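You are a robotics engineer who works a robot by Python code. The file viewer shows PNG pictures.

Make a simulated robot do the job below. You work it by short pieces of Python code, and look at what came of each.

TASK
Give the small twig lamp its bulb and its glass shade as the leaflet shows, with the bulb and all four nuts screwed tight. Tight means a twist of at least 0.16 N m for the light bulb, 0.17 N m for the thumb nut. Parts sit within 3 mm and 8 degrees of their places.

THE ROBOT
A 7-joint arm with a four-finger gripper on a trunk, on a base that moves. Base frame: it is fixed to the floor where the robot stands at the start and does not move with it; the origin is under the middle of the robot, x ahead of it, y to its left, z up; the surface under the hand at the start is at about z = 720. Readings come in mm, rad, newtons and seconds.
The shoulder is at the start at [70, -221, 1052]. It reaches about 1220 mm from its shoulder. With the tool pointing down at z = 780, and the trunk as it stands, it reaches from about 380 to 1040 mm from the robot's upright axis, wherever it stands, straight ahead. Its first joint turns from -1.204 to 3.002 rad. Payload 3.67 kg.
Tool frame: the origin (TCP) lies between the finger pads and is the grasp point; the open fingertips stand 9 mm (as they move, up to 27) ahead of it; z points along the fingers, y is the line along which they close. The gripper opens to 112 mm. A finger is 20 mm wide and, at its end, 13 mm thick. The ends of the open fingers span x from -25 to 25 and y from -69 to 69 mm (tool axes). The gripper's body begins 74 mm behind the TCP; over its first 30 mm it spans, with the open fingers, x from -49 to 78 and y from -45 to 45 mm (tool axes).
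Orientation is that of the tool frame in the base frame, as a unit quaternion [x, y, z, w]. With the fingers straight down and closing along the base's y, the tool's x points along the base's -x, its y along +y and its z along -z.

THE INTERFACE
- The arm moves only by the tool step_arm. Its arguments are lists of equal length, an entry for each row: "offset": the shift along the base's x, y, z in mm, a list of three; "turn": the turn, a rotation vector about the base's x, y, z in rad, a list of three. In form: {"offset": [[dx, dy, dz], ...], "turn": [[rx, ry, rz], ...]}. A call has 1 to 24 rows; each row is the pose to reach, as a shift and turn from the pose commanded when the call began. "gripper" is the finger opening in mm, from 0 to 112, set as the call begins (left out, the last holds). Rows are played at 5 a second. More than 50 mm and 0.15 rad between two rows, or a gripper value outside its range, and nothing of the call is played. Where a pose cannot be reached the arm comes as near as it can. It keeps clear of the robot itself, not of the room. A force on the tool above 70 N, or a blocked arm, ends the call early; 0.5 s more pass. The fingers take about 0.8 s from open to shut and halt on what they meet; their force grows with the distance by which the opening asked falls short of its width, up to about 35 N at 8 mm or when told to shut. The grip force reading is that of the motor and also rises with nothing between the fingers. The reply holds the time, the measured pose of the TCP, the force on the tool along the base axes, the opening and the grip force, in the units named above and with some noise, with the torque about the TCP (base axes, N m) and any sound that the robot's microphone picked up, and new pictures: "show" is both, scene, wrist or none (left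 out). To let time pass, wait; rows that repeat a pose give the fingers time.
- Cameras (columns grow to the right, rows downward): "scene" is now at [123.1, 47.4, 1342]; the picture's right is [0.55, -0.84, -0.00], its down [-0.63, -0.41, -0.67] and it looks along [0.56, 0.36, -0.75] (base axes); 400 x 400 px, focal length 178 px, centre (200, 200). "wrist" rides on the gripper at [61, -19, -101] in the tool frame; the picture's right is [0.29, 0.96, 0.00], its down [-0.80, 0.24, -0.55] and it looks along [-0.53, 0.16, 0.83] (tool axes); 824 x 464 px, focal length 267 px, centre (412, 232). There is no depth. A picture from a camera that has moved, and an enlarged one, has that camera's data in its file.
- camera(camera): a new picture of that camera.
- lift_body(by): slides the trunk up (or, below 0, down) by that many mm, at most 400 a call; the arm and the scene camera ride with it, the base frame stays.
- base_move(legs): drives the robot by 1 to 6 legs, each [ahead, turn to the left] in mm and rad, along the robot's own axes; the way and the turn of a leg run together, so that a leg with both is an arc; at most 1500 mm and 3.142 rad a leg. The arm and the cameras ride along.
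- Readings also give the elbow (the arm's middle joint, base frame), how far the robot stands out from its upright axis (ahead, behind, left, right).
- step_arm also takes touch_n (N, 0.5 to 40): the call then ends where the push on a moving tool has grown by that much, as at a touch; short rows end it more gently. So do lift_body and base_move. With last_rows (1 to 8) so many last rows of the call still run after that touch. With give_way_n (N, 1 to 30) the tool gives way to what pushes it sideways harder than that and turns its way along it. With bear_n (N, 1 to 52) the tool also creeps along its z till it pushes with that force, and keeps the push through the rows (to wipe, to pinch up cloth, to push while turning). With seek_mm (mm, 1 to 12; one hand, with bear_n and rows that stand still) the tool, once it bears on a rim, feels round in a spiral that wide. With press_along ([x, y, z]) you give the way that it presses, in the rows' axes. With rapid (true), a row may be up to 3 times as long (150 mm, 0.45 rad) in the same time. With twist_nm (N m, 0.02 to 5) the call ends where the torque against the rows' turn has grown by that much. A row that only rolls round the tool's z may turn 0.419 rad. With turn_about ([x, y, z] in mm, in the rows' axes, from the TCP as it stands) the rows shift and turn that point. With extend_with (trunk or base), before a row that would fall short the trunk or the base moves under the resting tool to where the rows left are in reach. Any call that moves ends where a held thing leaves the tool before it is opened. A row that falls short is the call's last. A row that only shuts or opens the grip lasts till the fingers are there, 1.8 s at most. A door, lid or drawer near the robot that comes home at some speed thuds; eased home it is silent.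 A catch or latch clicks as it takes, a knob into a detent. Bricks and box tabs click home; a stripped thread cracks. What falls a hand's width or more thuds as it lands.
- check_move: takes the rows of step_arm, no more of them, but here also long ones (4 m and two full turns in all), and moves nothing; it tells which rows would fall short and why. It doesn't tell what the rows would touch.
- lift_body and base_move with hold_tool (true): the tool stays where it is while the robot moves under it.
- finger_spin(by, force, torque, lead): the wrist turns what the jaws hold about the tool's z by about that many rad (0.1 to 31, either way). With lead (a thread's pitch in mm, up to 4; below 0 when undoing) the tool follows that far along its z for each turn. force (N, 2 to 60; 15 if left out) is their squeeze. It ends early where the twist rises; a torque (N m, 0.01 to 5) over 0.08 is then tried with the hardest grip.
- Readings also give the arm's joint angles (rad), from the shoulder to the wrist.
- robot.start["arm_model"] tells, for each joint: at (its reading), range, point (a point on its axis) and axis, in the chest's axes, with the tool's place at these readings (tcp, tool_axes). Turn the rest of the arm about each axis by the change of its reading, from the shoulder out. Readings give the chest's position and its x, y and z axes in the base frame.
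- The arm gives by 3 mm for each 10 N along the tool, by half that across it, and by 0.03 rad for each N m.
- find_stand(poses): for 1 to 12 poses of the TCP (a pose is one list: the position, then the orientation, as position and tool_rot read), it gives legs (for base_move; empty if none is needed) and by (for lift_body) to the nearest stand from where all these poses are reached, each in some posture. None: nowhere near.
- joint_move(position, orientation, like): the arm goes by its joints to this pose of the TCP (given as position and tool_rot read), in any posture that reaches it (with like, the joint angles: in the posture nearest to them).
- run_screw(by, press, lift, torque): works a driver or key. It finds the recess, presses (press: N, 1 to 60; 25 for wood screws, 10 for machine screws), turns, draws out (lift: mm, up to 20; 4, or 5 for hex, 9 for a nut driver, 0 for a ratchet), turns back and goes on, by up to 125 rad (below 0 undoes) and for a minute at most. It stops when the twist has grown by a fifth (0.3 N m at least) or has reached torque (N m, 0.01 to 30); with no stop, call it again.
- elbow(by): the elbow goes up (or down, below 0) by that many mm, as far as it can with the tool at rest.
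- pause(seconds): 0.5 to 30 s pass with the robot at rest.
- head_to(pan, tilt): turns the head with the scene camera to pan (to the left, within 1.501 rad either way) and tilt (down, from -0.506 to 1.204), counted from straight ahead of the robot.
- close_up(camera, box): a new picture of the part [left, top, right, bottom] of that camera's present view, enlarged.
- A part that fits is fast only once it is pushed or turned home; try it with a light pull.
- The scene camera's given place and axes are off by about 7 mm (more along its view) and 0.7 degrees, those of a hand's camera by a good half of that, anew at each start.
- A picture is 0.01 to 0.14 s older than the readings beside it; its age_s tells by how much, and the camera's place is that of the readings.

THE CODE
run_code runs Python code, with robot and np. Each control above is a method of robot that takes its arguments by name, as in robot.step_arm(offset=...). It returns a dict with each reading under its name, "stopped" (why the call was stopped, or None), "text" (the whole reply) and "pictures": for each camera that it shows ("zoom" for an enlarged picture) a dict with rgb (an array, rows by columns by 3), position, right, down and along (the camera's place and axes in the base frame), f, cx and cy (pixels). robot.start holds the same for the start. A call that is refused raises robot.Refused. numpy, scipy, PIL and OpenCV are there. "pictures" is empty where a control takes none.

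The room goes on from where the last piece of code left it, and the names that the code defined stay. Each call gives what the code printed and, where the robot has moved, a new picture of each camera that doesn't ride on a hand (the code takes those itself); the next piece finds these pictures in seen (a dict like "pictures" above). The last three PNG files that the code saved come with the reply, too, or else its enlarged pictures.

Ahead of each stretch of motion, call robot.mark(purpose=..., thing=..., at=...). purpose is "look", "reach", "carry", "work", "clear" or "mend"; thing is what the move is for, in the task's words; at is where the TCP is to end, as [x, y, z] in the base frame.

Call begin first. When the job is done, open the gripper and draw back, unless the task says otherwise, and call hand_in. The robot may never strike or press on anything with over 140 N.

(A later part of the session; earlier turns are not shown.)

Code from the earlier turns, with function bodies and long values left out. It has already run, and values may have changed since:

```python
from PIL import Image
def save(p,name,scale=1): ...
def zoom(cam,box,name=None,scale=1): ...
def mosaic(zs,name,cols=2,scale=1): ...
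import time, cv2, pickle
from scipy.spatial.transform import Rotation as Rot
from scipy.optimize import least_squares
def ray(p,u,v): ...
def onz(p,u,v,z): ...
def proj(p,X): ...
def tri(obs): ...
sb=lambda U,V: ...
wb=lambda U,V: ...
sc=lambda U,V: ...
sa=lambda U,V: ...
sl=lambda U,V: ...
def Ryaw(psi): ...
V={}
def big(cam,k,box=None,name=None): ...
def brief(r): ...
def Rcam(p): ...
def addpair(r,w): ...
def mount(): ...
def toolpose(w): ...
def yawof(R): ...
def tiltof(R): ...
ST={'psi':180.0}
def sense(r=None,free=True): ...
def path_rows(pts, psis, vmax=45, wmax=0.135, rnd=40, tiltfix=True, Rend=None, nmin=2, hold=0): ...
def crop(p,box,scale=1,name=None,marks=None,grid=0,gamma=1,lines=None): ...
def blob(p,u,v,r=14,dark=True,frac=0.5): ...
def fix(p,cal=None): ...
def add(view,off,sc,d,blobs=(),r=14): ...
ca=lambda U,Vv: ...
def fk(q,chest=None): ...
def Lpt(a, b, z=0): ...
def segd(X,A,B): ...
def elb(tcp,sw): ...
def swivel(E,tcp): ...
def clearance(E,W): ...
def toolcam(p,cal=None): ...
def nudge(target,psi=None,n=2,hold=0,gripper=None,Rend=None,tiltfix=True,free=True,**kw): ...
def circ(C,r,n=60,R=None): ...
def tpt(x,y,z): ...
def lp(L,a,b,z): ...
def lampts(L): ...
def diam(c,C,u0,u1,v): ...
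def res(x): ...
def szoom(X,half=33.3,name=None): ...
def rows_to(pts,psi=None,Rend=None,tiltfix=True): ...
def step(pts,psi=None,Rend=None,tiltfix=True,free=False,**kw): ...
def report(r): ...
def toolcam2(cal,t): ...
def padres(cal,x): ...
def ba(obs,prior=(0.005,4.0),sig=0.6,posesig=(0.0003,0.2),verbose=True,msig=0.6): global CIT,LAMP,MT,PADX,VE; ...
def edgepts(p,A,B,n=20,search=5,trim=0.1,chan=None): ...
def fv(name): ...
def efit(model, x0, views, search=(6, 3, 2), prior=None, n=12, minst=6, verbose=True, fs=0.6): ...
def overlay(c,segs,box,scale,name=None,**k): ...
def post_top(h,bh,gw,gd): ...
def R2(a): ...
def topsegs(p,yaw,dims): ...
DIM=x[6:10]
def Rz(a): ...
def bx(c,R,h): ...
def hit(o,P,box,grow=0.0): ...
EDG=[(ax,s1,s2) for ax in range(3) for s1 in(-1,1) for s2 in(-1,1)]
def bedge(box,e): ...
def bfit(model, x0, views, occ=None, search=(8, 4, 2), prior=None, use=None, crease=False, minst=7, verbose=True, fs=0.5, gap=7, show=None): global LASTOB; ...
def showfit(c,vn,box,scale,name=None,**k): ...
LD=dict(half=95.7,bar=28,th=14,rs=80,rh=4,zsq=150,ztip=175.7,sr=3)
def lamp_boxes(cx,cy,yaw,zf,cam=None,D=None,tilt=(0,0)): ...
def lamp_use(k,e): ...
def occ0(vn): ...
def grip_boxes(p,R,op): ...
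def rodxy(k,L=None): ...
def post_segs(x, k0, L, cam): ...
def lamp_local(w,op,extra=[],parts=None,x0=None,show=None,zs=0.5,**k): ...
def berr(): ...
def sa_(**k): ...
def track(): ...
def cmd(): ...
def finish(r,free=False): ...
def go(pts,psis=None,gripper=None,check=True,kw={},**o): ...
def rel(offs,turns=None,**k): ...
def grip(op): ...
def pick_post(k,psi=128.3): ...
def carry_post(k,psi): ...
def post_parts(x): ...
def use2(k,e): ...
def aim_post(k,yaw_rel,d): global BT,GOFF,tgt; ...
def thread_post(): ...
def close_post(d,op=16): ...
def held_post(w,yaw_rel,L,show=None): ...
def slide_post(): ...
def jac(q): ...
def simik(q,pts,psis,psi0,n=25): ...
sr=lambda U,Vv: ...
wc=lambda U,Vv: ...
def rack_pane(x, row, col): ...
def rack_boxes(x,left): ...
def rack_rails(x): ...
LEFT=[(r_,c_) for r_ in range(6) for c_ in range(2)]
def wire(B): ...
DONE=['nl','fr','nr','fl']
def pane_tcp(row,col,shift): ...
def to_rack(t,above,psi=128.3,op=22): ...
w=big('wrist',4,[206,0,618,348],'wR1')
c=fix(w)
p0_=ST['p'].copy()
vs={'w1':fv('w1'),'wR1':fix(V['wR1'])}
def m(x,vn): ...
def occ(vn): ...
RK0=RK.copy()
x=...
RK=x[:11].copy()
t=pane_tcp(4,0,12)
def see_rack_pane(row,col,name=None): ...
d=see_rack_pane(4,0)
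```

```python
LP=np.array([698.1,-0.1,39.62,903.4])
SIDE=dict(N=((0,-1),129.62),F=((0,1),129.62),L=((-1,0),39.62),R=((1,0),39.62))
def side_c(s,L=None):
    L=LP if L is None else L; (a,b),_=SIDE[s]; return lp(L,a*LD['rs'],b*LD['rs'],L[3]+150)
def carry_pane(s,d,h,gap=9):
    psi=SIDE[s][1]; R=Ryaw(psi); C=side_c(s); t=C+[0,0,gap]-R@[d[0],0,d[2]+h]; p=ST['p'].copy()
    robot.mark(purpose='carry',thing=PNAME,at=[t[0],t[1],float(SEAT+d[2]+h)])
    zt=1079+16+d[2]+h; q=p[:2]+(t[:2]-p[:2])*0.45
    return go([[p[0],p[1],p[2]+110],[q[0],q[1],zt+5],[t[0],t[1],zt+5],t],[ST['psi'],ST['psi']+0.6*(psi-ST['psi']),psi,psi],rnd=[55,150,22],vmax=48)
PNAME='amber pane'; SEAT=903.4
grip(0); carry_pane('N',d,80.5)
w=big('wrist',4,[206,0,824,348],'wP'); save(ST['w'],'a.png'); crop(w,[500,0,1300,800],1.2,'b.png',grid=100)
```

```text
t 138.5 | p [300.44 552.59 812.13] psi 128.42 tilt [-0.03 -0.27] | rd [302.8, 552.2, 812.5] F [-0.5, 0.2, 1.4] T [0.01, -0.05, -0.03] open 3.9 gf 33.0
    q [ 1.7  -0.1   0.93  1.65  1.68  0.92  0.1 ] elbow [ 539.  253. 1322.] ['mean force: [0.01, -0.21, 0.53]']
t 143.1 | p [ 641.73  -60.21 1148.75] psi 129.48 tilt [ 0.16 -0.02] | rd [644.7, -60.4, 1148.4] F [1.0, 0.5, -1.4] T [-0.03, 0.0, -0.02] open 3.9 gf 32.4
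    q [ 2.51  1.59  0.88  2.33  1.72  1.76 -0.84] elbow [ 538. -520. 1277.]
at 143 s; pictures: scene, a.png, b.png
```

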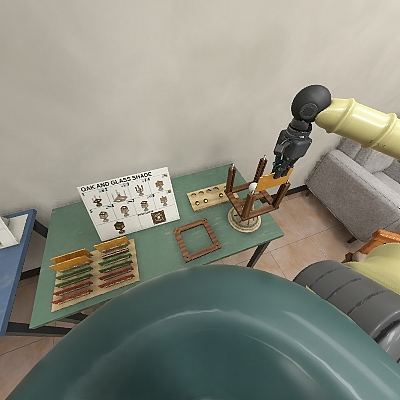

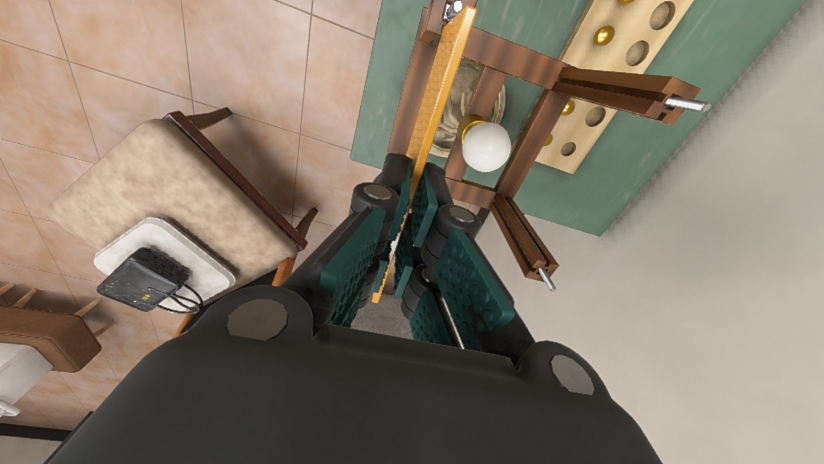

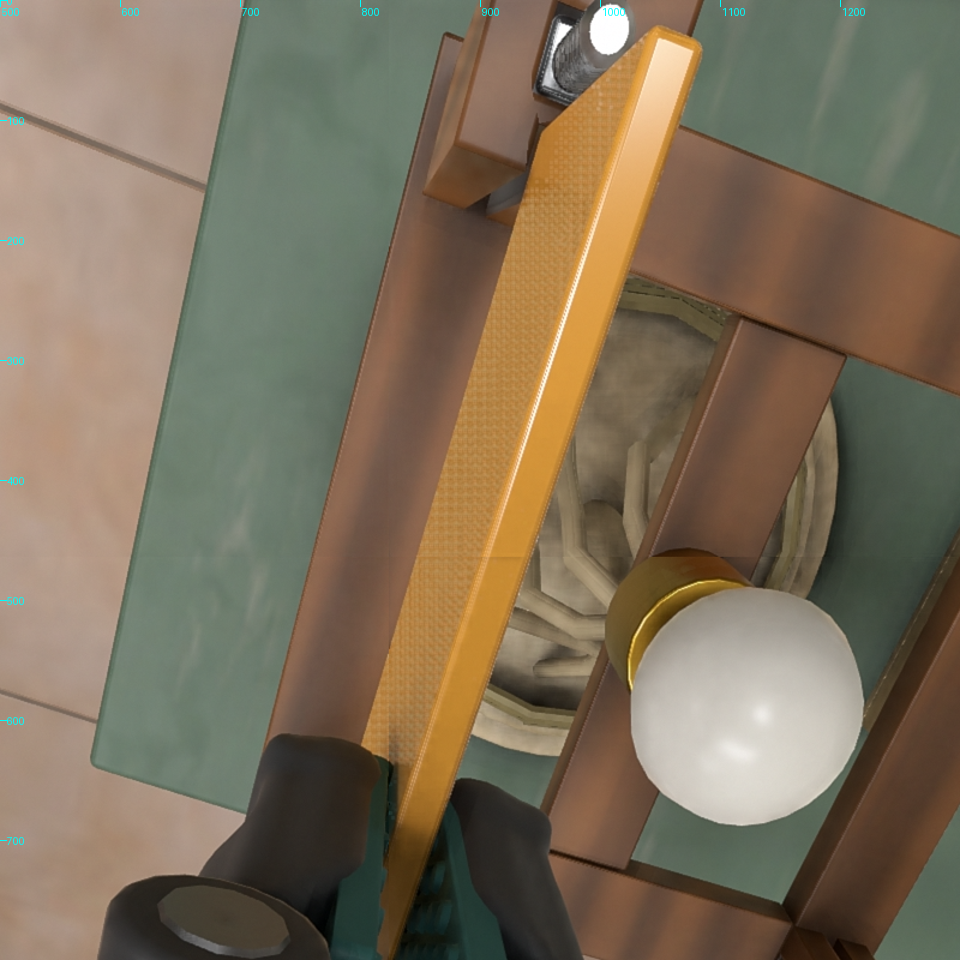

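```python
def held_pane(w,d,h,show=True):
    c=fix(w); p,Rt=toolpose(w)
    def m(x,vn):
        R=Rt@Rot.from_rotvec(np.radians(x[3:6])).as_matrix()
        return {'p':bx(p+Rt@x[:3]+R@[0,0,h/2],R,[71.9,1.85,h/2-0.1])}
    occ=[b for b in grip_boxes(p,Rt,4)]
    occ=[(b[0],b[1],b[2]-(0 if i==0 else 1.0)) for i,b in enumerate(occ)]
    x=bfit(m,np.r_[d[0],0,d[2],0,0,0],{'w':c},occ=lambda vn:occ,search=(14,8,4,2),gap=5,minst=6,prior=lambda x:[(x[0]-d[0])/1.5,x[1]/0.2,(x[2]-d[2])/0.7,x[3]/0.25,x[4]/0.4,x[5]/0.3],verbose=False)
    b=m(x,0)['p']; print('pane in tool',x)
    if show: showfit(c,'w',[560,0,1260,1250],0.8,'a.png',lines=[[proj(c,A),proj(c,Bq)] for A,Bq in wire({'p':b})][:0])
    return b
def post_boxes(x):
    # each post as three boxes round its grooves is more than needed: outline only
    return post_parts(x)
def lamp_fit(w,extra,x0=None,show=True):
    c=fix(w); p,Rt=toolpose(w)
    def m(x,vn):
        d=lamp_boxes(*x,cam=c); d={k:b for k,b in d.items() if not k.startswith('rod')}; d.update(post_parts(x)); return d
    occ=grip_boxes(p,Rt,4)+[bx([LP[0],LP[1],950],Rz(40),[22,22,52])]+extra+placed_boxes()
    use=lambda k,e:(k.startswith('post') and not(e[0]!=2 and (e[2] if e[0]==0 else e[1])==-1)) or lamp_use(k,e)
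    x=bfit(m,LP if x0 is None else x0,{'w':c},occ=lambda vn:occ,use=use,search=(12,7,4,2),prior=lambda x:[(x[3]-LP[3])/0.25,(x[2]-LP[2])/0.1],verbose=False)
    if show: showfit(c,'w',[560,0,2200,1250],0.7,'b.png')
    print('lamp shift',x-LP,'mad %.2f'%np.median(np.abs(np.concatenate(LASTOB[1]))),'pts',sum(len(r) for r in LASTOB[1])); return x
STACK=dict(N=0,F=0,L=0,R=0)
def placed_boxes():
    out=[]
    for s,hh in STACK.items():
        if hh>0: C=side_c(s); out.append(bx([C[0],C[1],LP[3]+hh/2],Rz(SIDE[s][1]),[72,2.3,hh/2]))
    return out
def pane_err(s,b,L):
    C=side_c(s,L); psi=SIDE[s][1]-LP[2]+L[2]; R=Ryaw(psi)
    E=[R.T@(b[0]+b[1]@[sx*72,0,b[2][2]]-C) for sx in(1,-1)]
    ex=(E[0][0]+E[1][0])/2; print('near end y %.2f  far end y %.2f  along %.2f  height over posts %.1f %.1f'%(E[0][1],E[1][1],ex,-E[0][2],-E[1][2]))
    return dict(x=ex,y=(E[0][1]+E[1][1])/2,yaw=(E[0][1]-E[1][1])/144,z=-max(E[0][2],E[1][2]),R=R)
b=held_pane(V['wP'],d,80.5); L_=lamp_fit(V['wP'],[b]); E=pane_err('N',b,L_)
c=fix(V['wP']); 
def near_tops(s,L):
    out=[]
    for k,yaw in (('nl',-90),('nr',0),('fr',90),('fl',180)): out+=list(topsegs(np.r_[rodxy(k,L),L[3]+150],L[2]+yaw,DIM).values())
    return out
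overlay(c,near_tops('N',L_)+wire({'p':b}),[800,0,1120,240],3,'c.png')
```

```text
pane in tool [10.23 -0.57  5.36 -0.85  0.34 -0.18]
lamp shift [-0.62  0.17 -0.18  0.69] mad 0.46 pts 292
near end y -0.89  far end y -0.33  along -0.61  height over posts 9.2 8.6
at 143 s; pictures: a.png, b.png, c.png
```

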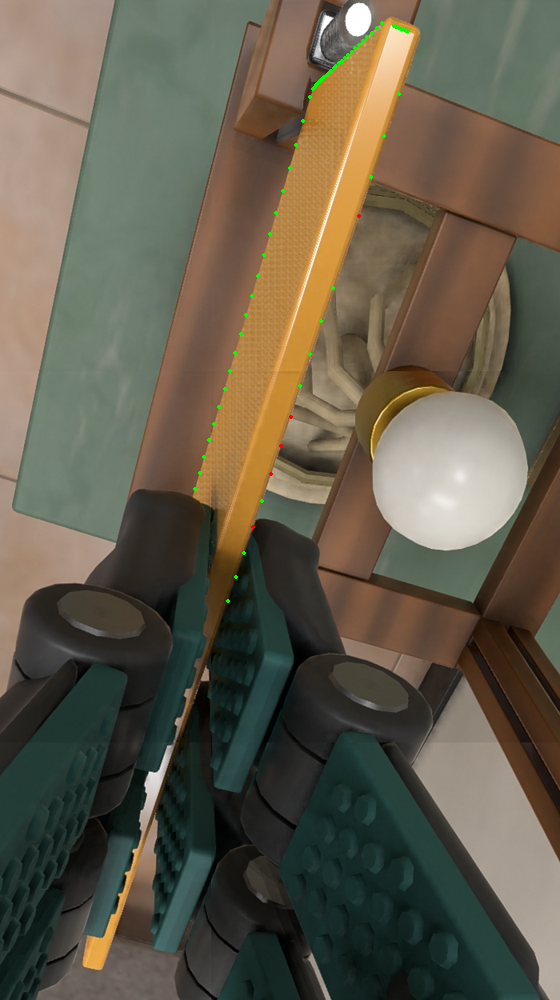

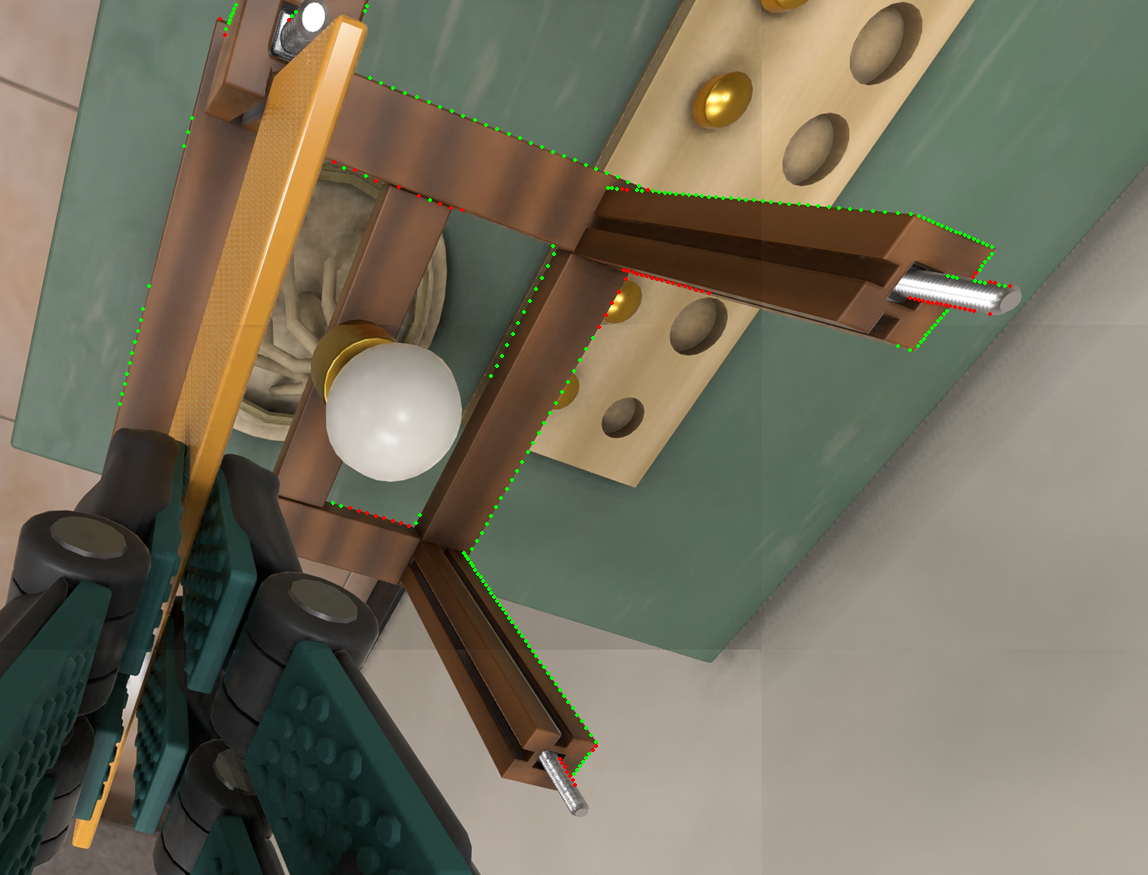

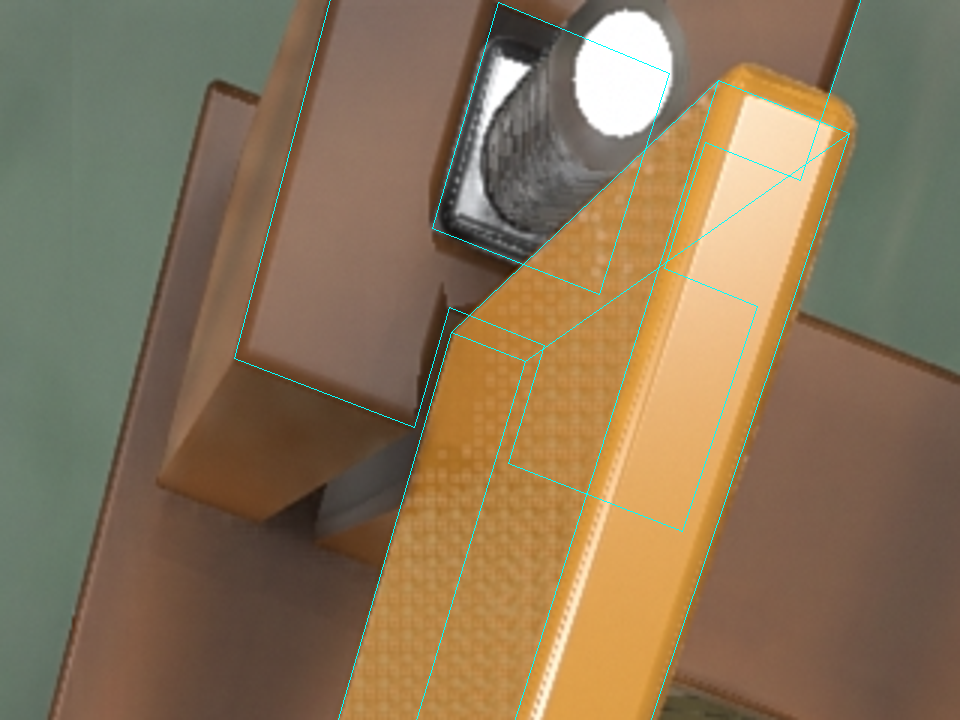

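```python
def redge(box,e,o,rho):
    c,R,h=box; ax,s1,s2=e; i,j=(ax+1)%3,(ax+2)%3
    r=min(rho,h[i],h[j])
    m=c+R[:,i]*(h[i]-r)*s1+R[:,j]*(h[j]-r)*s2; n=np.cross(R[:,ax],m-o); n/=np.linalg.norm(n)
    if n@(R[:,i]*s1+R[:,j]*s2)<0: n=-n
    m=m+n*r
    return m-R[:,ax]*h[ax],m+R[:,ax]*h[ax],n
def sfit(model,x0,views,occ=None,search=(8,4,2),prior=None,use=None,rho=lambda k,x:0.8,minst=7,fs=0.5,gap=6,outer=0.4):
    x=np.array(x0,float)
    for sr in search:
        ob=[]
        for vn,c in views.items():
            H,W=c['rgb'].shape[:2]; o=c['position']; Bx=model(x,vn); ex=(occ(vn) if occ else [])
            img=c.get('_f')
            if img is None: img=c['_f']=cv2.GaussianBlur(c['rgb'].astype(np.float32),(0,0),0.8)
            for k,box in Bx.items():
                for e in EDG:
                    if use and not use(k,e): continue
                    A0,B0,n1,n2=bedge(box,e); v1,v2=n1@(o-A0)>0,n2@(o-A0)>0
                    if v1==v2: continue
                    A,B,n=redge(box,e,o,rho(k,x))
                    if min((A-o)@c['along'],(B-o)@c['along'])<15: continue
                    a,b=proj(c,A),proj(c,B); L=np.linalg.norm(b-a); nn=int(min(60,L/gap))
                    if nn<2: continue
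                    L3=np.linalg.norm(B-A); tr=min(0.3,1.5/L3)
                    P=A+np.linspace(tr,1-tr,nn)[:,None]*(B-A); Q=proj(c,P)
                    ok=(Q[:,0]>sr+4)&(Q[:,0]<W-sr-4)&(Q[:,1]>sr+4)&(Q[:,1]<H-sr-4)
                    for k2,b2 in Bx.items():
                        if k2!=k: ok&=~hit(o,P,b2,0.5)
                    for b2 in ex: ok&=~hit(o,P,b2,1.0)
                    if not ok.any(): continue
                    d=(b-a)/L; nr=np.array([-d[1],d[0]])
                    if nr@(proj(c,(A+B)/2+n)-proj(c,(A+B)/2))<0: nr=-nr
                    s=np.arange(-sr-0.5,sr+0.51,0.25); Q=Q[ok]; prof=0
                    for kk in(-2,0,2):
                        G=Q[:,None,:]+kk*d+s[None,:,None]*nr-0.5
                        prof=prof+cv2.remap(img,G[...,0].astype(np.float32),G[...,1].astype(np.float32),cv2.INTER_CUBIC)
                    g=np.linalg.norm(prof[:,4:]-prof[:,:-4],axis=2)/3; sc=s[2:-2]; E=[]
                    for q,gg in zip(Q,g):
                        pk=np.nonzero((gg[1:-1]>=gg[:-2])&(gg[1:-1]>gg[2:])&(gg[1:-1]>max(minst,outer*gg.max())))[0]+1
                        if not len(pk): continue
                        i=pk[-1]; lo,hi=max(0,i-3),min(len(gg),i+4); ww=np.maximum(gg[lo:hi]-0.6*gg[i],0)
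                        E.append(q+nr*(sc[lo:hi]*ww).sum()/ww.sum())
                    if len(E)>=2: ob.append((vn,k,e,np.array(E),nr))
        def res(x,split=False):
            Ms={vn:model(x,vn) for vn in views}; r=[]
            for vn,k,e,E,nr in ob:
                A,B,_=redge(Ms[vn][k],e,views[vn]['position'],rho(k,x)); a,b=proj(views[vn],np.array([A,B])); d=(b-a)/np.linalg.norm(b-a); n2=np.array([-d[1],d[0]])
                r.append((E-a)@(n2 if n2@nr>0 else -n2))
            if split: return r
            return np.r_[np.concatenate([q/max(1,np.sqrt(len(q)/8)) for q in r]),prior(x) if prior else []]
        npri=len(prior(x)) if prior else 0; f=max(fs,sr/5)
        def res2(x):
            r=res(x); m=len(r)-npri; r[:m]=np.sign(r[:m])*f*np.sqrt(np.log1p((r[:m]/f)**2))/fs; return r
        x=least_squares(res2,x,x_scale='jac',max_nfev=30).x
    global LASTOB; LASTOB=([o_[:4] for o_ in ob],res(x,True))
    return x
def edge_report(n=4): print([(k,e,len(E),round(float(np.median(r)),1)) for (vn,k,e,E),r in zip(*LASTOB) if len(E)>=n])
def fingers_closed(p,Rt):
    out=[bx(p+Rt@[0,0,-120],Rt,[33,46,45])]
    for sy in(-1,1):
        for sx in(-1,1):
            out.append(bx(p+Rt@[15*sx,sy*9.2,2],Rt,[10,6,22])); out.append(bx(p+Rt@[15*sx,sy*16,-23],Rt,[11,9,9]))
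    return out
def held_pane(w,d,h,show=True,rho=0.9):
    c=fix(w); p,Rt=toolpose(w)
    def m(x,vn):
        R=Rt@Rot.from_rotvec(np.radians(x[3:6])).as_matrix()
        return {'p':bx(p+Rt@x[:3]+R@[0,0,h/2],R,[72,2.0,h/2])}
    occ=fingers_closed(p,Rt)
    x=sfit(m,np.r_[d[0],0,d[2],0,0,0],{'w':c},occ=lambda vn:occ,search=(14,9,6,4),gap=4,minst=6,rho=lambda k,x:rho,outer=0.3,prior=lambda x:[(x[0]-d[0])/1.5,x[1]/0.15,(x[2]-d[2])/0.8,x[3]/0.2,x[4]/0.4,x[5]/0.3])
    b=m(x,0)['p']; print('pane in tool',x); edge_report(2)
    if show: showfit(c,'w',[560,0,1260,1250],0.8,'a.png')
    return b
for rho in (0.5,1.0): b=held_pane(V['wP'],d,80.5,rho=rho)
# lamp with its true sizes and rounded edges, tried on the kept views
LD.update(half=96,bar=28,th=15,rs=80,rh=4,sr=2.95)
def post_parts(x):
    R=Rz(x[2]-90); return {'post'+k:bx(np.r_[rodxy(k,x),x[3]+75],R,[12,12,75]) for k in DONE}
def lamp_fit(w,extra,x0=None,show=True,rep=False):
    c=fix(w); p,Rt=toolpose(w)
    def m(x,vn):
        d=lamp_boxes(*x,cam=c); d={k:b for k,b in d.items() if not k.startswith('rod')}; d.update(post_parts(x)); return d
    occ=grip_boxes(p,Rt,4)+[bx([LP[0],LP[1],950],Rz(40),[22,22,52])]+extra+placed_boxes()
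    use=lambda k,e:(k.startswith('post') and not(e[0]!=2 and (e[2] if e[0]==0 else e[1])==-1)) or lamp_use(k,e)
    x=sfit(m,LP if x0 is None else x0,{'w':c},occ=lambda vn:occ,use=use,search=(12,7,4,3),rho=lambda k,x:0 if k.startswith('stud') else 0.6,outer=0.6,prior=lambda x:[(x[3]-LP[3])/1.0,(x[2]-LP[2])/0.15])
    if show: showfit(c,'w',[560,0,2200,1250],0.7,'b.png')
    if rep: edge_report()
    print('lamp shift',x-LP,'mad %.2f'%np.median(np.abs(np.concatenate(LASTOB[1]))),'pts',sum(len(r) for r in LASTOB[1])); return x
L_=lamp_fit(V['wP'],[b],rep=True); E=pane_err('N',b,L_)
overlay(c,near_tops('N',L_)+wire({'p':b}),[800,0,1120,240],3,'c.png')
```

```text
pane in tool [11.29 -0.17  8.05 -0.71 -0.03  0.02]
[('p', (0, -1, 1), 32, -0.1), ('p', (0, 1, -1), 32, -0.5), ('p', (1, -1, 1), 12, 0.1), ('p', (2, 1, -1), 32, -0.2)]
pane in tool [11.14 -0.28  6.97 -0.75  0.24 -0.08]
[('p', (0, -1, 1), 32, -0.1), ('p', (0, 1, -1), 32, -0.3), ('p', (1, -1, 1), 12, -0.0), ('p', (2, 1, -1), 31, 0.0)]
[('barN', (0, -1, -1), 38, -0.2), ('barF', (0, -1, -1), 21, 0.3), ('barF', (0, 1, 1), 43, -0.1), ('barL', (1, -1, 1), 32, -0.2), ('barL', (1, 1, -1), 39, -0.1), ('barR', (1, -1, -1), 16, 0.4), ('studnl', (2, -1, 1), 4, 1.0), ('studfl', (2, -1, -1), 21, -1.4), ('studfl', (2, -1, 1), 22, 1.6), ('studfr', (2, -1, 1), 8, 0.6), ('postnl', (2, -1, -1), 8, 0.1), ('postfr', (0, 1, 1), 10, -0.0), ('postfr', (2, -1, 1), 55, -0.5), ('postfl', (0, 1, 1), 21, 2.5), ('postfl', (1, 1, -1), 20, -0.7), ('postfl', (2, -1, -1), 57, -1.2), ('postfl', (2, 1, 1), 60, -1.5)]
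lamp shift [-0.48  0.27 -0.1   0.39] mad 0.64 pts 475
near end y -0.63  far end y -0.53  along 0.28  height over posts 7.6 7.3
at 143 s; pictures: a.png, b.png, c.png
```

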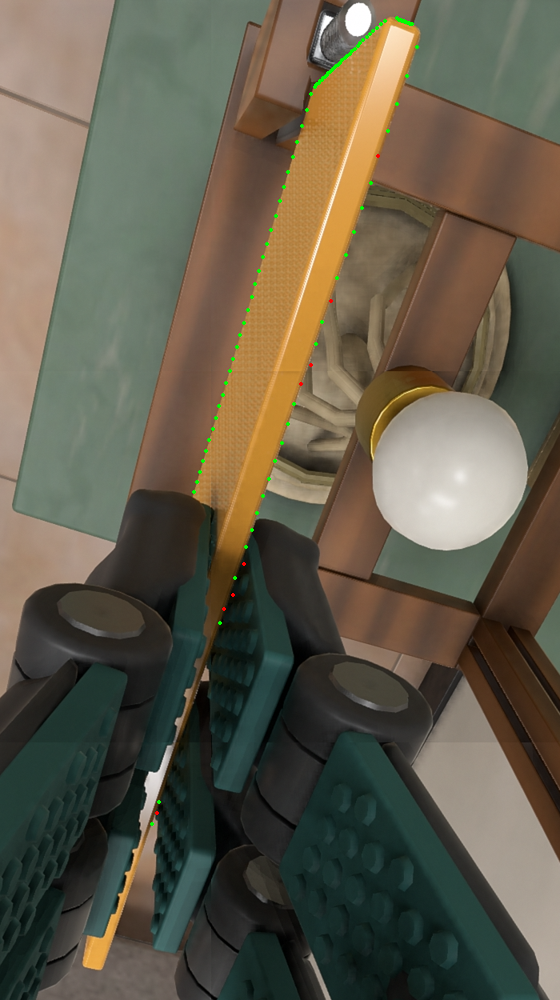

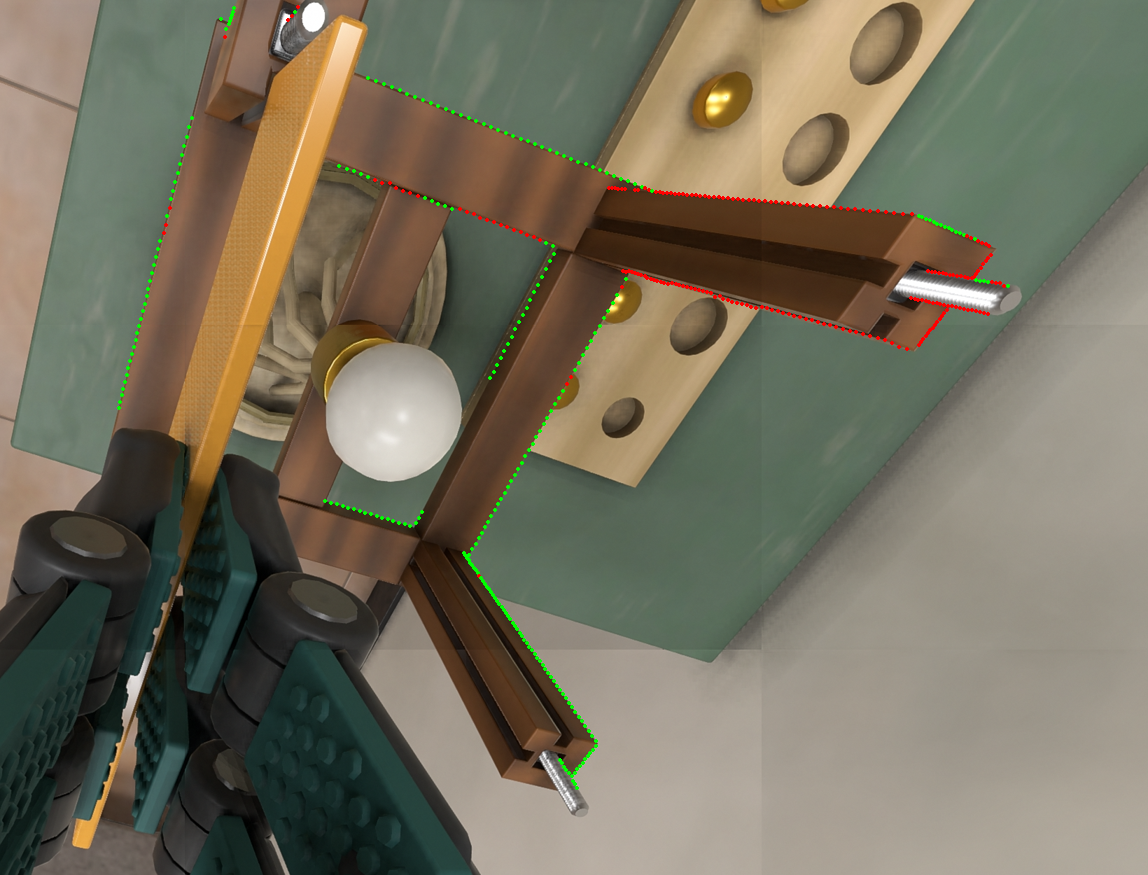

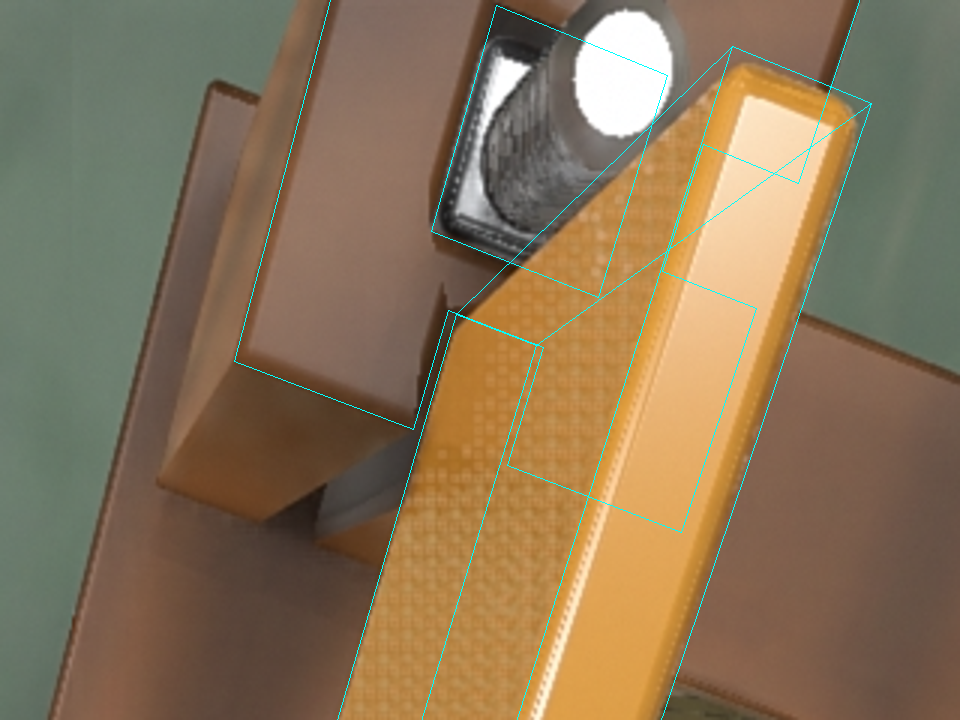

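```python
def enter_pane(E,depth=8,gain=1.0,touch=3):
    v=-(E['R']@[E['x'],E['y'],0])*gain; rz=E['yaw']*gain if abs(E['yaw'])>0.002 else 0.0
    D=E['z']+depth; zs=np.r_[min(3,E['z']*0.45),np.linspace(min(6,E['z']*0.8),D,int(np.ceil((D-6)/3))+1)]
    return rel([[v[0],v[1],-z] for z in zs],[[0,0,rz]]*len(zs),touch_n=touch)
E['y']=-0.5; E['x']=0.1
z_top=ST['p'][2]-E['z']
r=enter_pane(E); print('depth',z_top-ST['p'][2])
w=big('wrist',4,[412,0,618,116]); save(w,'a.png')
```

```text
t 145.1 | p [ 642.29  -60.21 1133.58] psi 129.54 tilt [ 0.18 -0.05] | rd [644.4, -59.4, 1133.7] F [0.6, -0.4, -0.8] T [0.03, -0.06, -0.02] open 3.9 gf 32.9
    q [ 2.49  1.6   0.86  2.33  1.7   1.74 -0.84] elbow [ 534. -519. 1272.] 
depth 7.8302183382106705
at 145 s; pictures: scene, a.png
```

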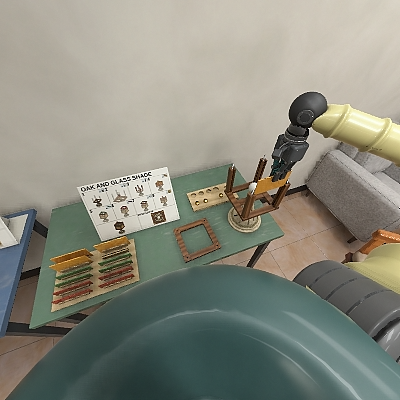

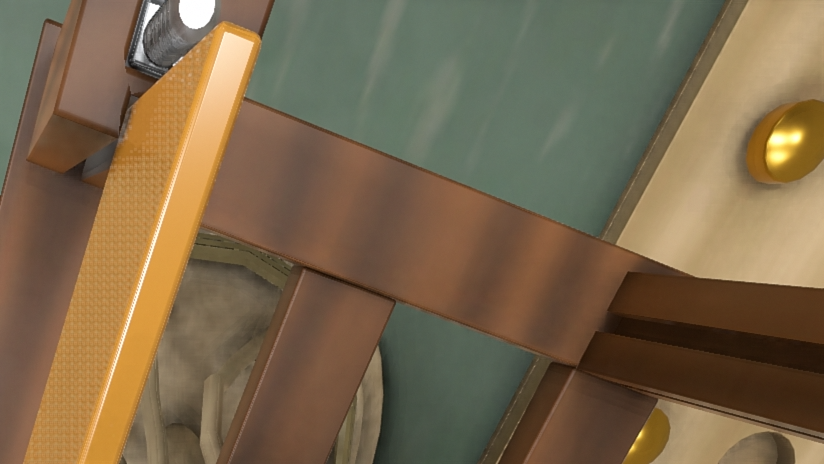

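```python
def slide_pane(zend,v=14):
    D=ST['p'][2]-zend; n=max(1,int(np.ceil((D-8)/v)))
    zs=np.r_[np.linspace(0,D-8,n+1)[1:],D-3,D-0.8,D] if D>12 else np.array([D*0.5,D*0.85,D])
    r=rel([[0,0,-z] for z in zs],give_way_n=3); print('short of seat by %.1f'%(ST['p'][2]-zend)); return r
r=slide_pane(z_top-150)
z=szoom([660,-30,980],half=40); crop(z,[0,0,400,400],2.2,'a.png')
```

```text
t 147.9 | p [641.67 -59.58 991.62] psi 129.56 tilt [0.16 0.02] | rd [643.4, -59.1, 991.9] F [0.4, 0.2, 1.0] T [-0.03, -0.03, 0.01] open 3.9 gf 32.4
    q [ 2.33  1.61  0.68  2.34  1.45  1.49 -0.85] elbow [ 529. -524. 1256.] 
short of seat by 0.2
at 148 s; pictures: scene, a.png
```

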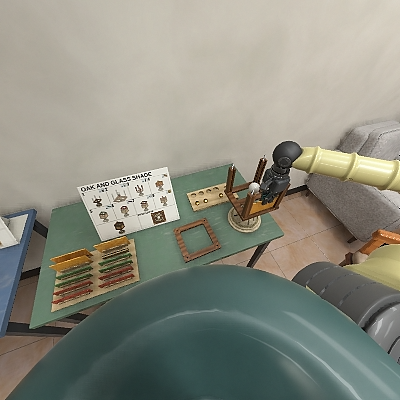

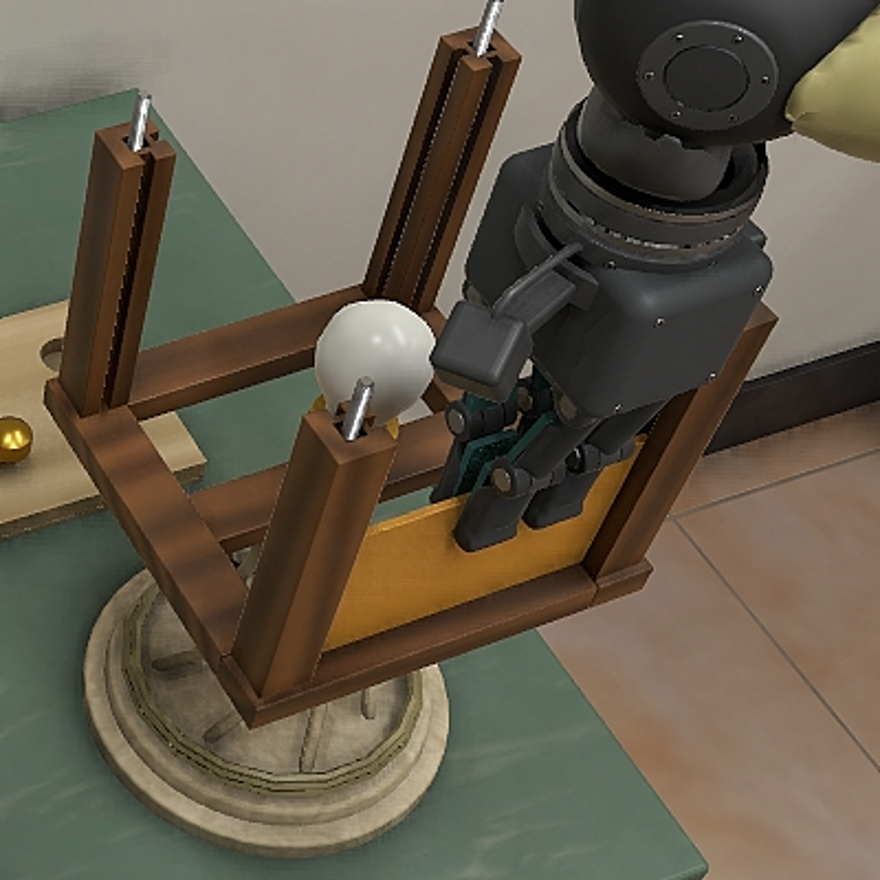

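```python
def release(thing):
    robot.mark(purpose='clear',thing=thing,at=[float(ST['p'][0]),float(ST['p'][1]),1128.])
    return grip(20)
def see_rack_pane(row,col,name=None):
    w=big('wrist',4,[309,0,515,232]); c=fix(w); b0=rack_pane(RK,row,col); b0=(b0[0],b0[1],np.array([72,2,b0[2][2]]))
    def m(x,vn): return {'p':bx(b0[0]+b0[1]@[x[0],x[1],x[2]],Rz(x[3])@b0[1],b0[2])}
    occ=rack_rails(RK)+grip_boxes(ST['p'],ST['R'],ST['r']['opening'])
    best=None
    for dx,dy in ((0,0),(1.5,0),(-1.5,0),(0,1.5),(0,-1.5)):
        try: x=sfit(m,[dx,dy,0,0],{'w':c},occ=lambda vn:occ,search=(12,6,3),prior=lambda x:[x[0]/3,x[2]/0.5,x[3]/0.3],use=lambda k,e:not(e[0]==0 and e[2]==-1),minst=6,rho=lambda k,x:0.9,outer=0.5,gap=4)
        except ValueError: continue
        sc=sum(min(1,(np.abs(r)<1.2).sum()/10)+(np.abs(r)<1.2).sum()/100 for r in LASTOB[1])
        if best is None or sc>best[0]: best=(sc,x)
    x=best[1]; b=m(x,0)['p']; d=ST['R'].T@(b[0]+[0,0,b[2][2]]-ST['p']); print('pane',x,'score %.1f top middle in tool'%best[0],d)
    overlay(c,wire({'p':b}),[100,0,724,800],0.7,name or 'c.png'); return d
def fetch_pane(row,col,shift):
    t=pane_tcp(row,col,shift); robot.mark(purpose='reach',thing=PNAME,at=[float(v) for v in t])
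    p=ST['p'].copy(); q=p[:2]+(t[:2]-p[:2])*0.25; psi=128.29
    r=go([[p[0],p[1],1130],[q[0],q[1],1130],[t[0],t[1],t[2]+170],[t[0],t[1],t[2]+30],t],[ST['psi'],ST['psi']+0.3*(psi-ST['psi']),psi,psi,psi],rnd=[22,70,80,5],vmax=48)
    assert not r['stopped'] and np.abs(r['ft_force']).max()<4
    d=see_rack_pane(row,col)
    assert abs(d[1])<4 and abs(d[0]-shift)<5
    if abs(d[1])>1.2:
        v=ST['R']@[0,0.75*d[1],0]; r=rel([v,v,v],gripper=0)
    else: r=grip(0)
    LEFT.remove((row,col)); return d
def aim_pane(s,d,h):
    w=big('wrist',4,[206,0,824,348],'wP'); c=fix(w)
    b=held_pane(w,d,h,show=False); ob1=LASTOB
    L_=lamp_fit(w,[b],show=False); E=pane_err(s,b,L_)
    im=showfit(c,'w',[0,0,2200,1250],0.55); im.save('a.png')
    overlay(c,near_tops(s,L_)+wire({'p':b}),[780,0,1140,300],2.4,'b.png')
    return E
STACK['N']=80.5; release(PNAME)
d=fetch_pane(5,0,12); carry_pane('F',d,80.5); E=aim_pane('F',d,80.5)
```

```text
t 148.7 | p [640.75 -61.09 991.96] psi 129.56 tilt [ 0.26 -0.05] | rd [644.1, -60.3, 992.2] F [-0.9, 0.7, 0.1] T [0.0, -0.01, 0.0] open 19.9 gf 0.0
    q [ 2.33  1.61  0.67  2.34  1.45  1.49 -0.85] elbow [ 531. -526. 1255.] ['mean force: [0.17, -0.31, 0.94]']
t 154.3 | p [330.39 574.02 811.5 ] psi 128.49 tilt [-0.14  0.11] | rd [332.3, 572.8, 811.2] F [0.1, 0.2, -0.7] T [0.03, 0.02, 0.01] open 19.9 gf 0.0
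    q [ 1.68 -0.08  0.95  1.58  1.7   0.94  0.01] elbow [ 550.  246. 1313.] 
pane [-1.3   0.78  0.01 -0.04] score 2.7 top middle in tool [13.63 -1.28  6.03]
t 155.5 | p [329.88 573.72 811.33] psi 128.41 tilt [-0.11  0.1 ] | rd [331.8, 572.5, 810.9] F [0.2, -0.6, 0.2] T [0.01, -0.02, -0.07] open 4.0 gf 32.6
    q [ 1.68 -0.08  0.95  1.58  1.7   0.94  0.02] elbow [ 550.  247. 1309.] ['mean force: [0.15, -0.34, 0.2]']
t 160.7 | p [ 768.91   41.41 1148.03] psi 129.51 tilt [ 0.03 -0.02] | rd [771.1, 41.5, 1149.9] F [0.2, 0.0, -1.4] T [-0.02, -0.02, -0.02] open 4.0 gf 32.6
    q [ 2.29  1.26  0.92  1.98  1.77  1.53 -0.94] elbow [ 614. -413. 1382.] 
pane in tool [16.8  -0.1   4.44  0.33 -2.22  0.22]
[('p', (0, -1, 1), 32, 0.1), ('p', (0, 1, -1), 37, 0.1), ('p', (2, 1, -1), 32, -0.2)]
lamp shift [-0.06 -0.07  0.04 -0.13] mad 0.53 pts 248
near end y 1.04  far end y 0.12  along 0.41  height over posts 7.0 12.7
at 161 s; pictures: scene, c.png, a.png, b.png
```

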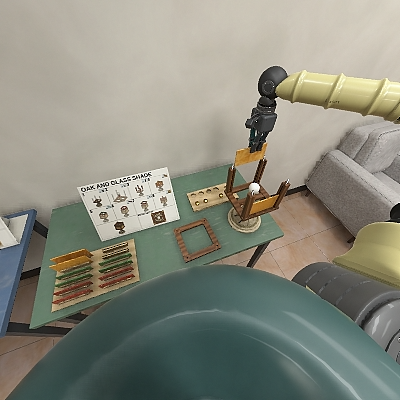

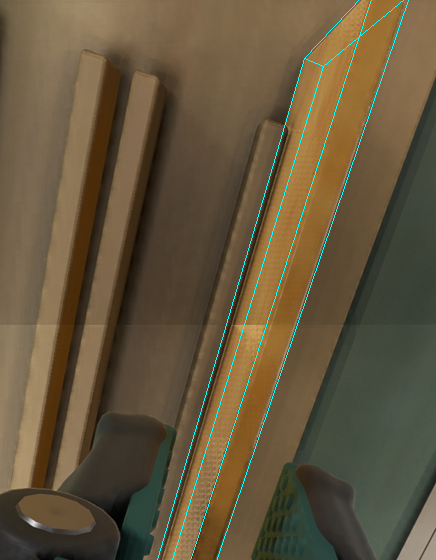

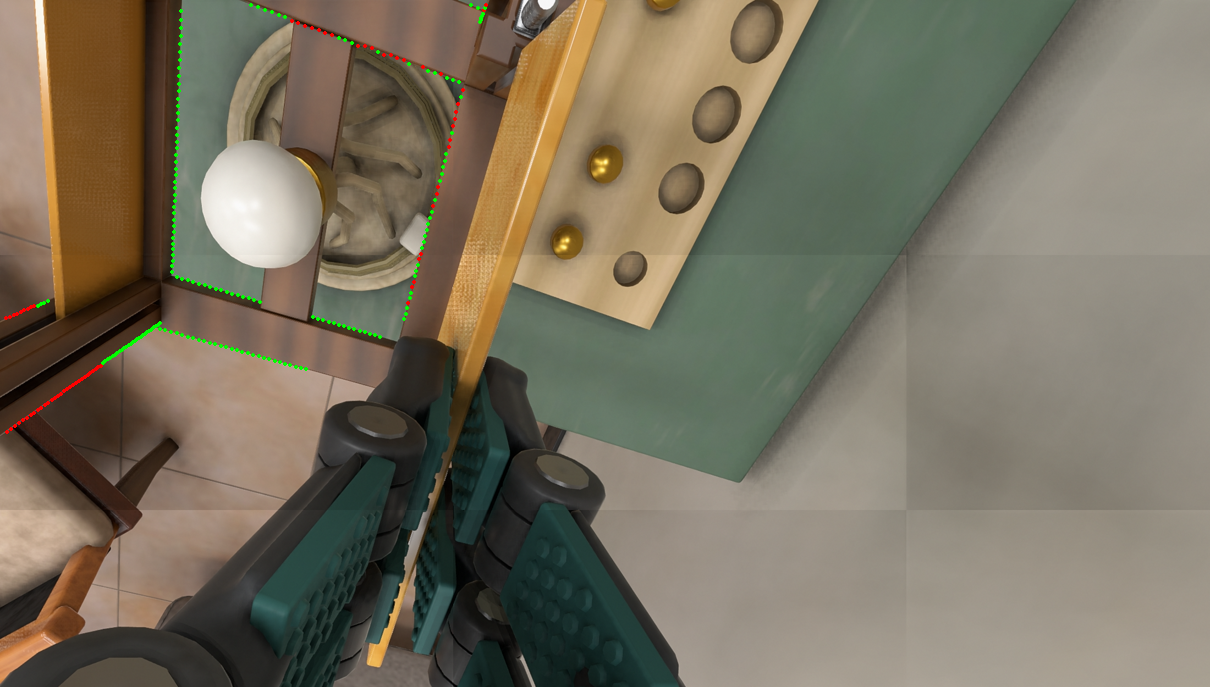

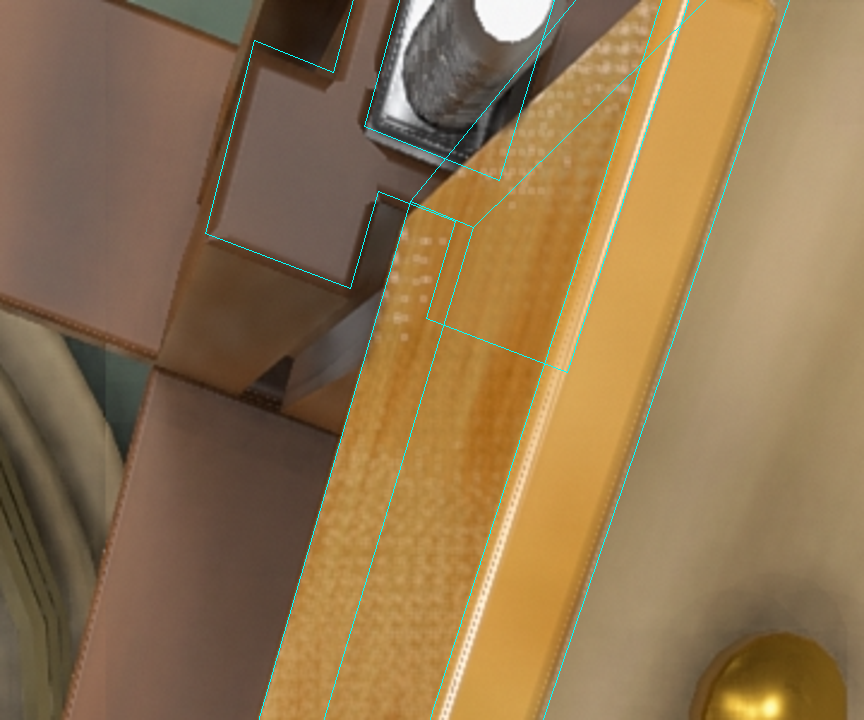

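```python
HUE={'amber pane':36,'green pane':135,'red pane':0}
def colourview(c,hue):
    hsv=cv2.cvtColor(cv2.GaussianBlur(c['rgb'].astype(np.float32)/255,(0,0),0.7),cv2.COLOR_RGB2HSV)
    dh=(hsv[...,0]-hue+180)%360-180; s=np.clip((hsv[...,1]-0.25)/0.4,0,1)*np.exp(-(dh/(11 if hue==36 else 28 if hue>100 else 14))**2)
    q=dict(c); q['_f']=np.repeat((s*150).astype(np.float32)[...,None],3,2); return q
def held_pane(w,d,h,show=True,rho=0.9):
    c=colourview(fix(w),HUE[PNAME]); p,Rt=toolpose(w)
    def m(x,vn):
        R=Rt@Rot.from_rotvec(np.radians(x[3:6])).as_matrix()
        return {'p':bx(p+Rt@x[:3]+R@[0,0,h/2],R,[72,2.0,h/2])}
    occ=fingers_closed(p,Rt); best=None
    for dx in (0,-1.5,1.5):
        x=sfit(m,np.r_[d[0]+dx,0,d[2],-0.3,0,0],{'w':c},occ=lambda vn:occ,search=(14,7,4),gap=4,minst=10,rho=lambda k,x:rho,outer=0.7,prior=lambda x:[(x[0]-d[0])/1.5,x[1]/0.15,(x[2]-d[2])/0.8,(x[3]+0.3)/0.25,x[4]/0.25,x[5]/0.3])
        sc=sum(min(1,(np.abs(r)<1.2).sum()/10)+(np.abs(r)<1.2).sum()/100 for r in LASTOB[1])-abs(x[4])
        if best is None or sc>best[0]: best=(sc,x,LASTOB)
    x=best[1]; globals()['LASTOB']=best[2]
    b=m(x,0)['p']; print('pane in tool',x); edge_report(2)
    if show: Image.fromarray(c['_f'][:1250,560:1260].astype(np.uint8)).save('c.png')
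    return b
def aim_pane(s,d,h,new=True,show=False):
    w=big('wrist',4,[0,0,618,348] if s in 'FR' else [206,0,824,348],'wP') if new else V['wP']; c=fix(w)
    b=held_pane(w,d,h,show=show)
    L_=lamp_fit(w,[b],show=False); E=pane_err(s,b,L_)
    u0=c['cx']-824
    im=showfit(c,'w',[max(0,u0-700),0,min(u0+2200,c['rgb'].shape[1]),1250],0.4); im.save('a.png')
    overlay(c,near_tops(s,L_)+wire({'p':b}),[u0+780,0,u0+1140,330],2.2,'b.png')
    return E
E=aim_pane('F',d,80.5,show=True)
```

```text
pane in tool [13.24  0.02  5.46  0.44 -0.04 -0.07]
[('p', (0, -1, 1), 32, 0.0), ('p', (0, 1, -1), 34, -0.0), ('p', (2, 1, -1), 33, 0.1)]
lamp shift [-0.07 -0.01  0.02  0.24] mad 0.52 pts 338
near end y 0.58  far end y 0.43  along -0.11  height over posts 8.3 8.5
at 161 s; pictures: c.png, a.png, b.png
```

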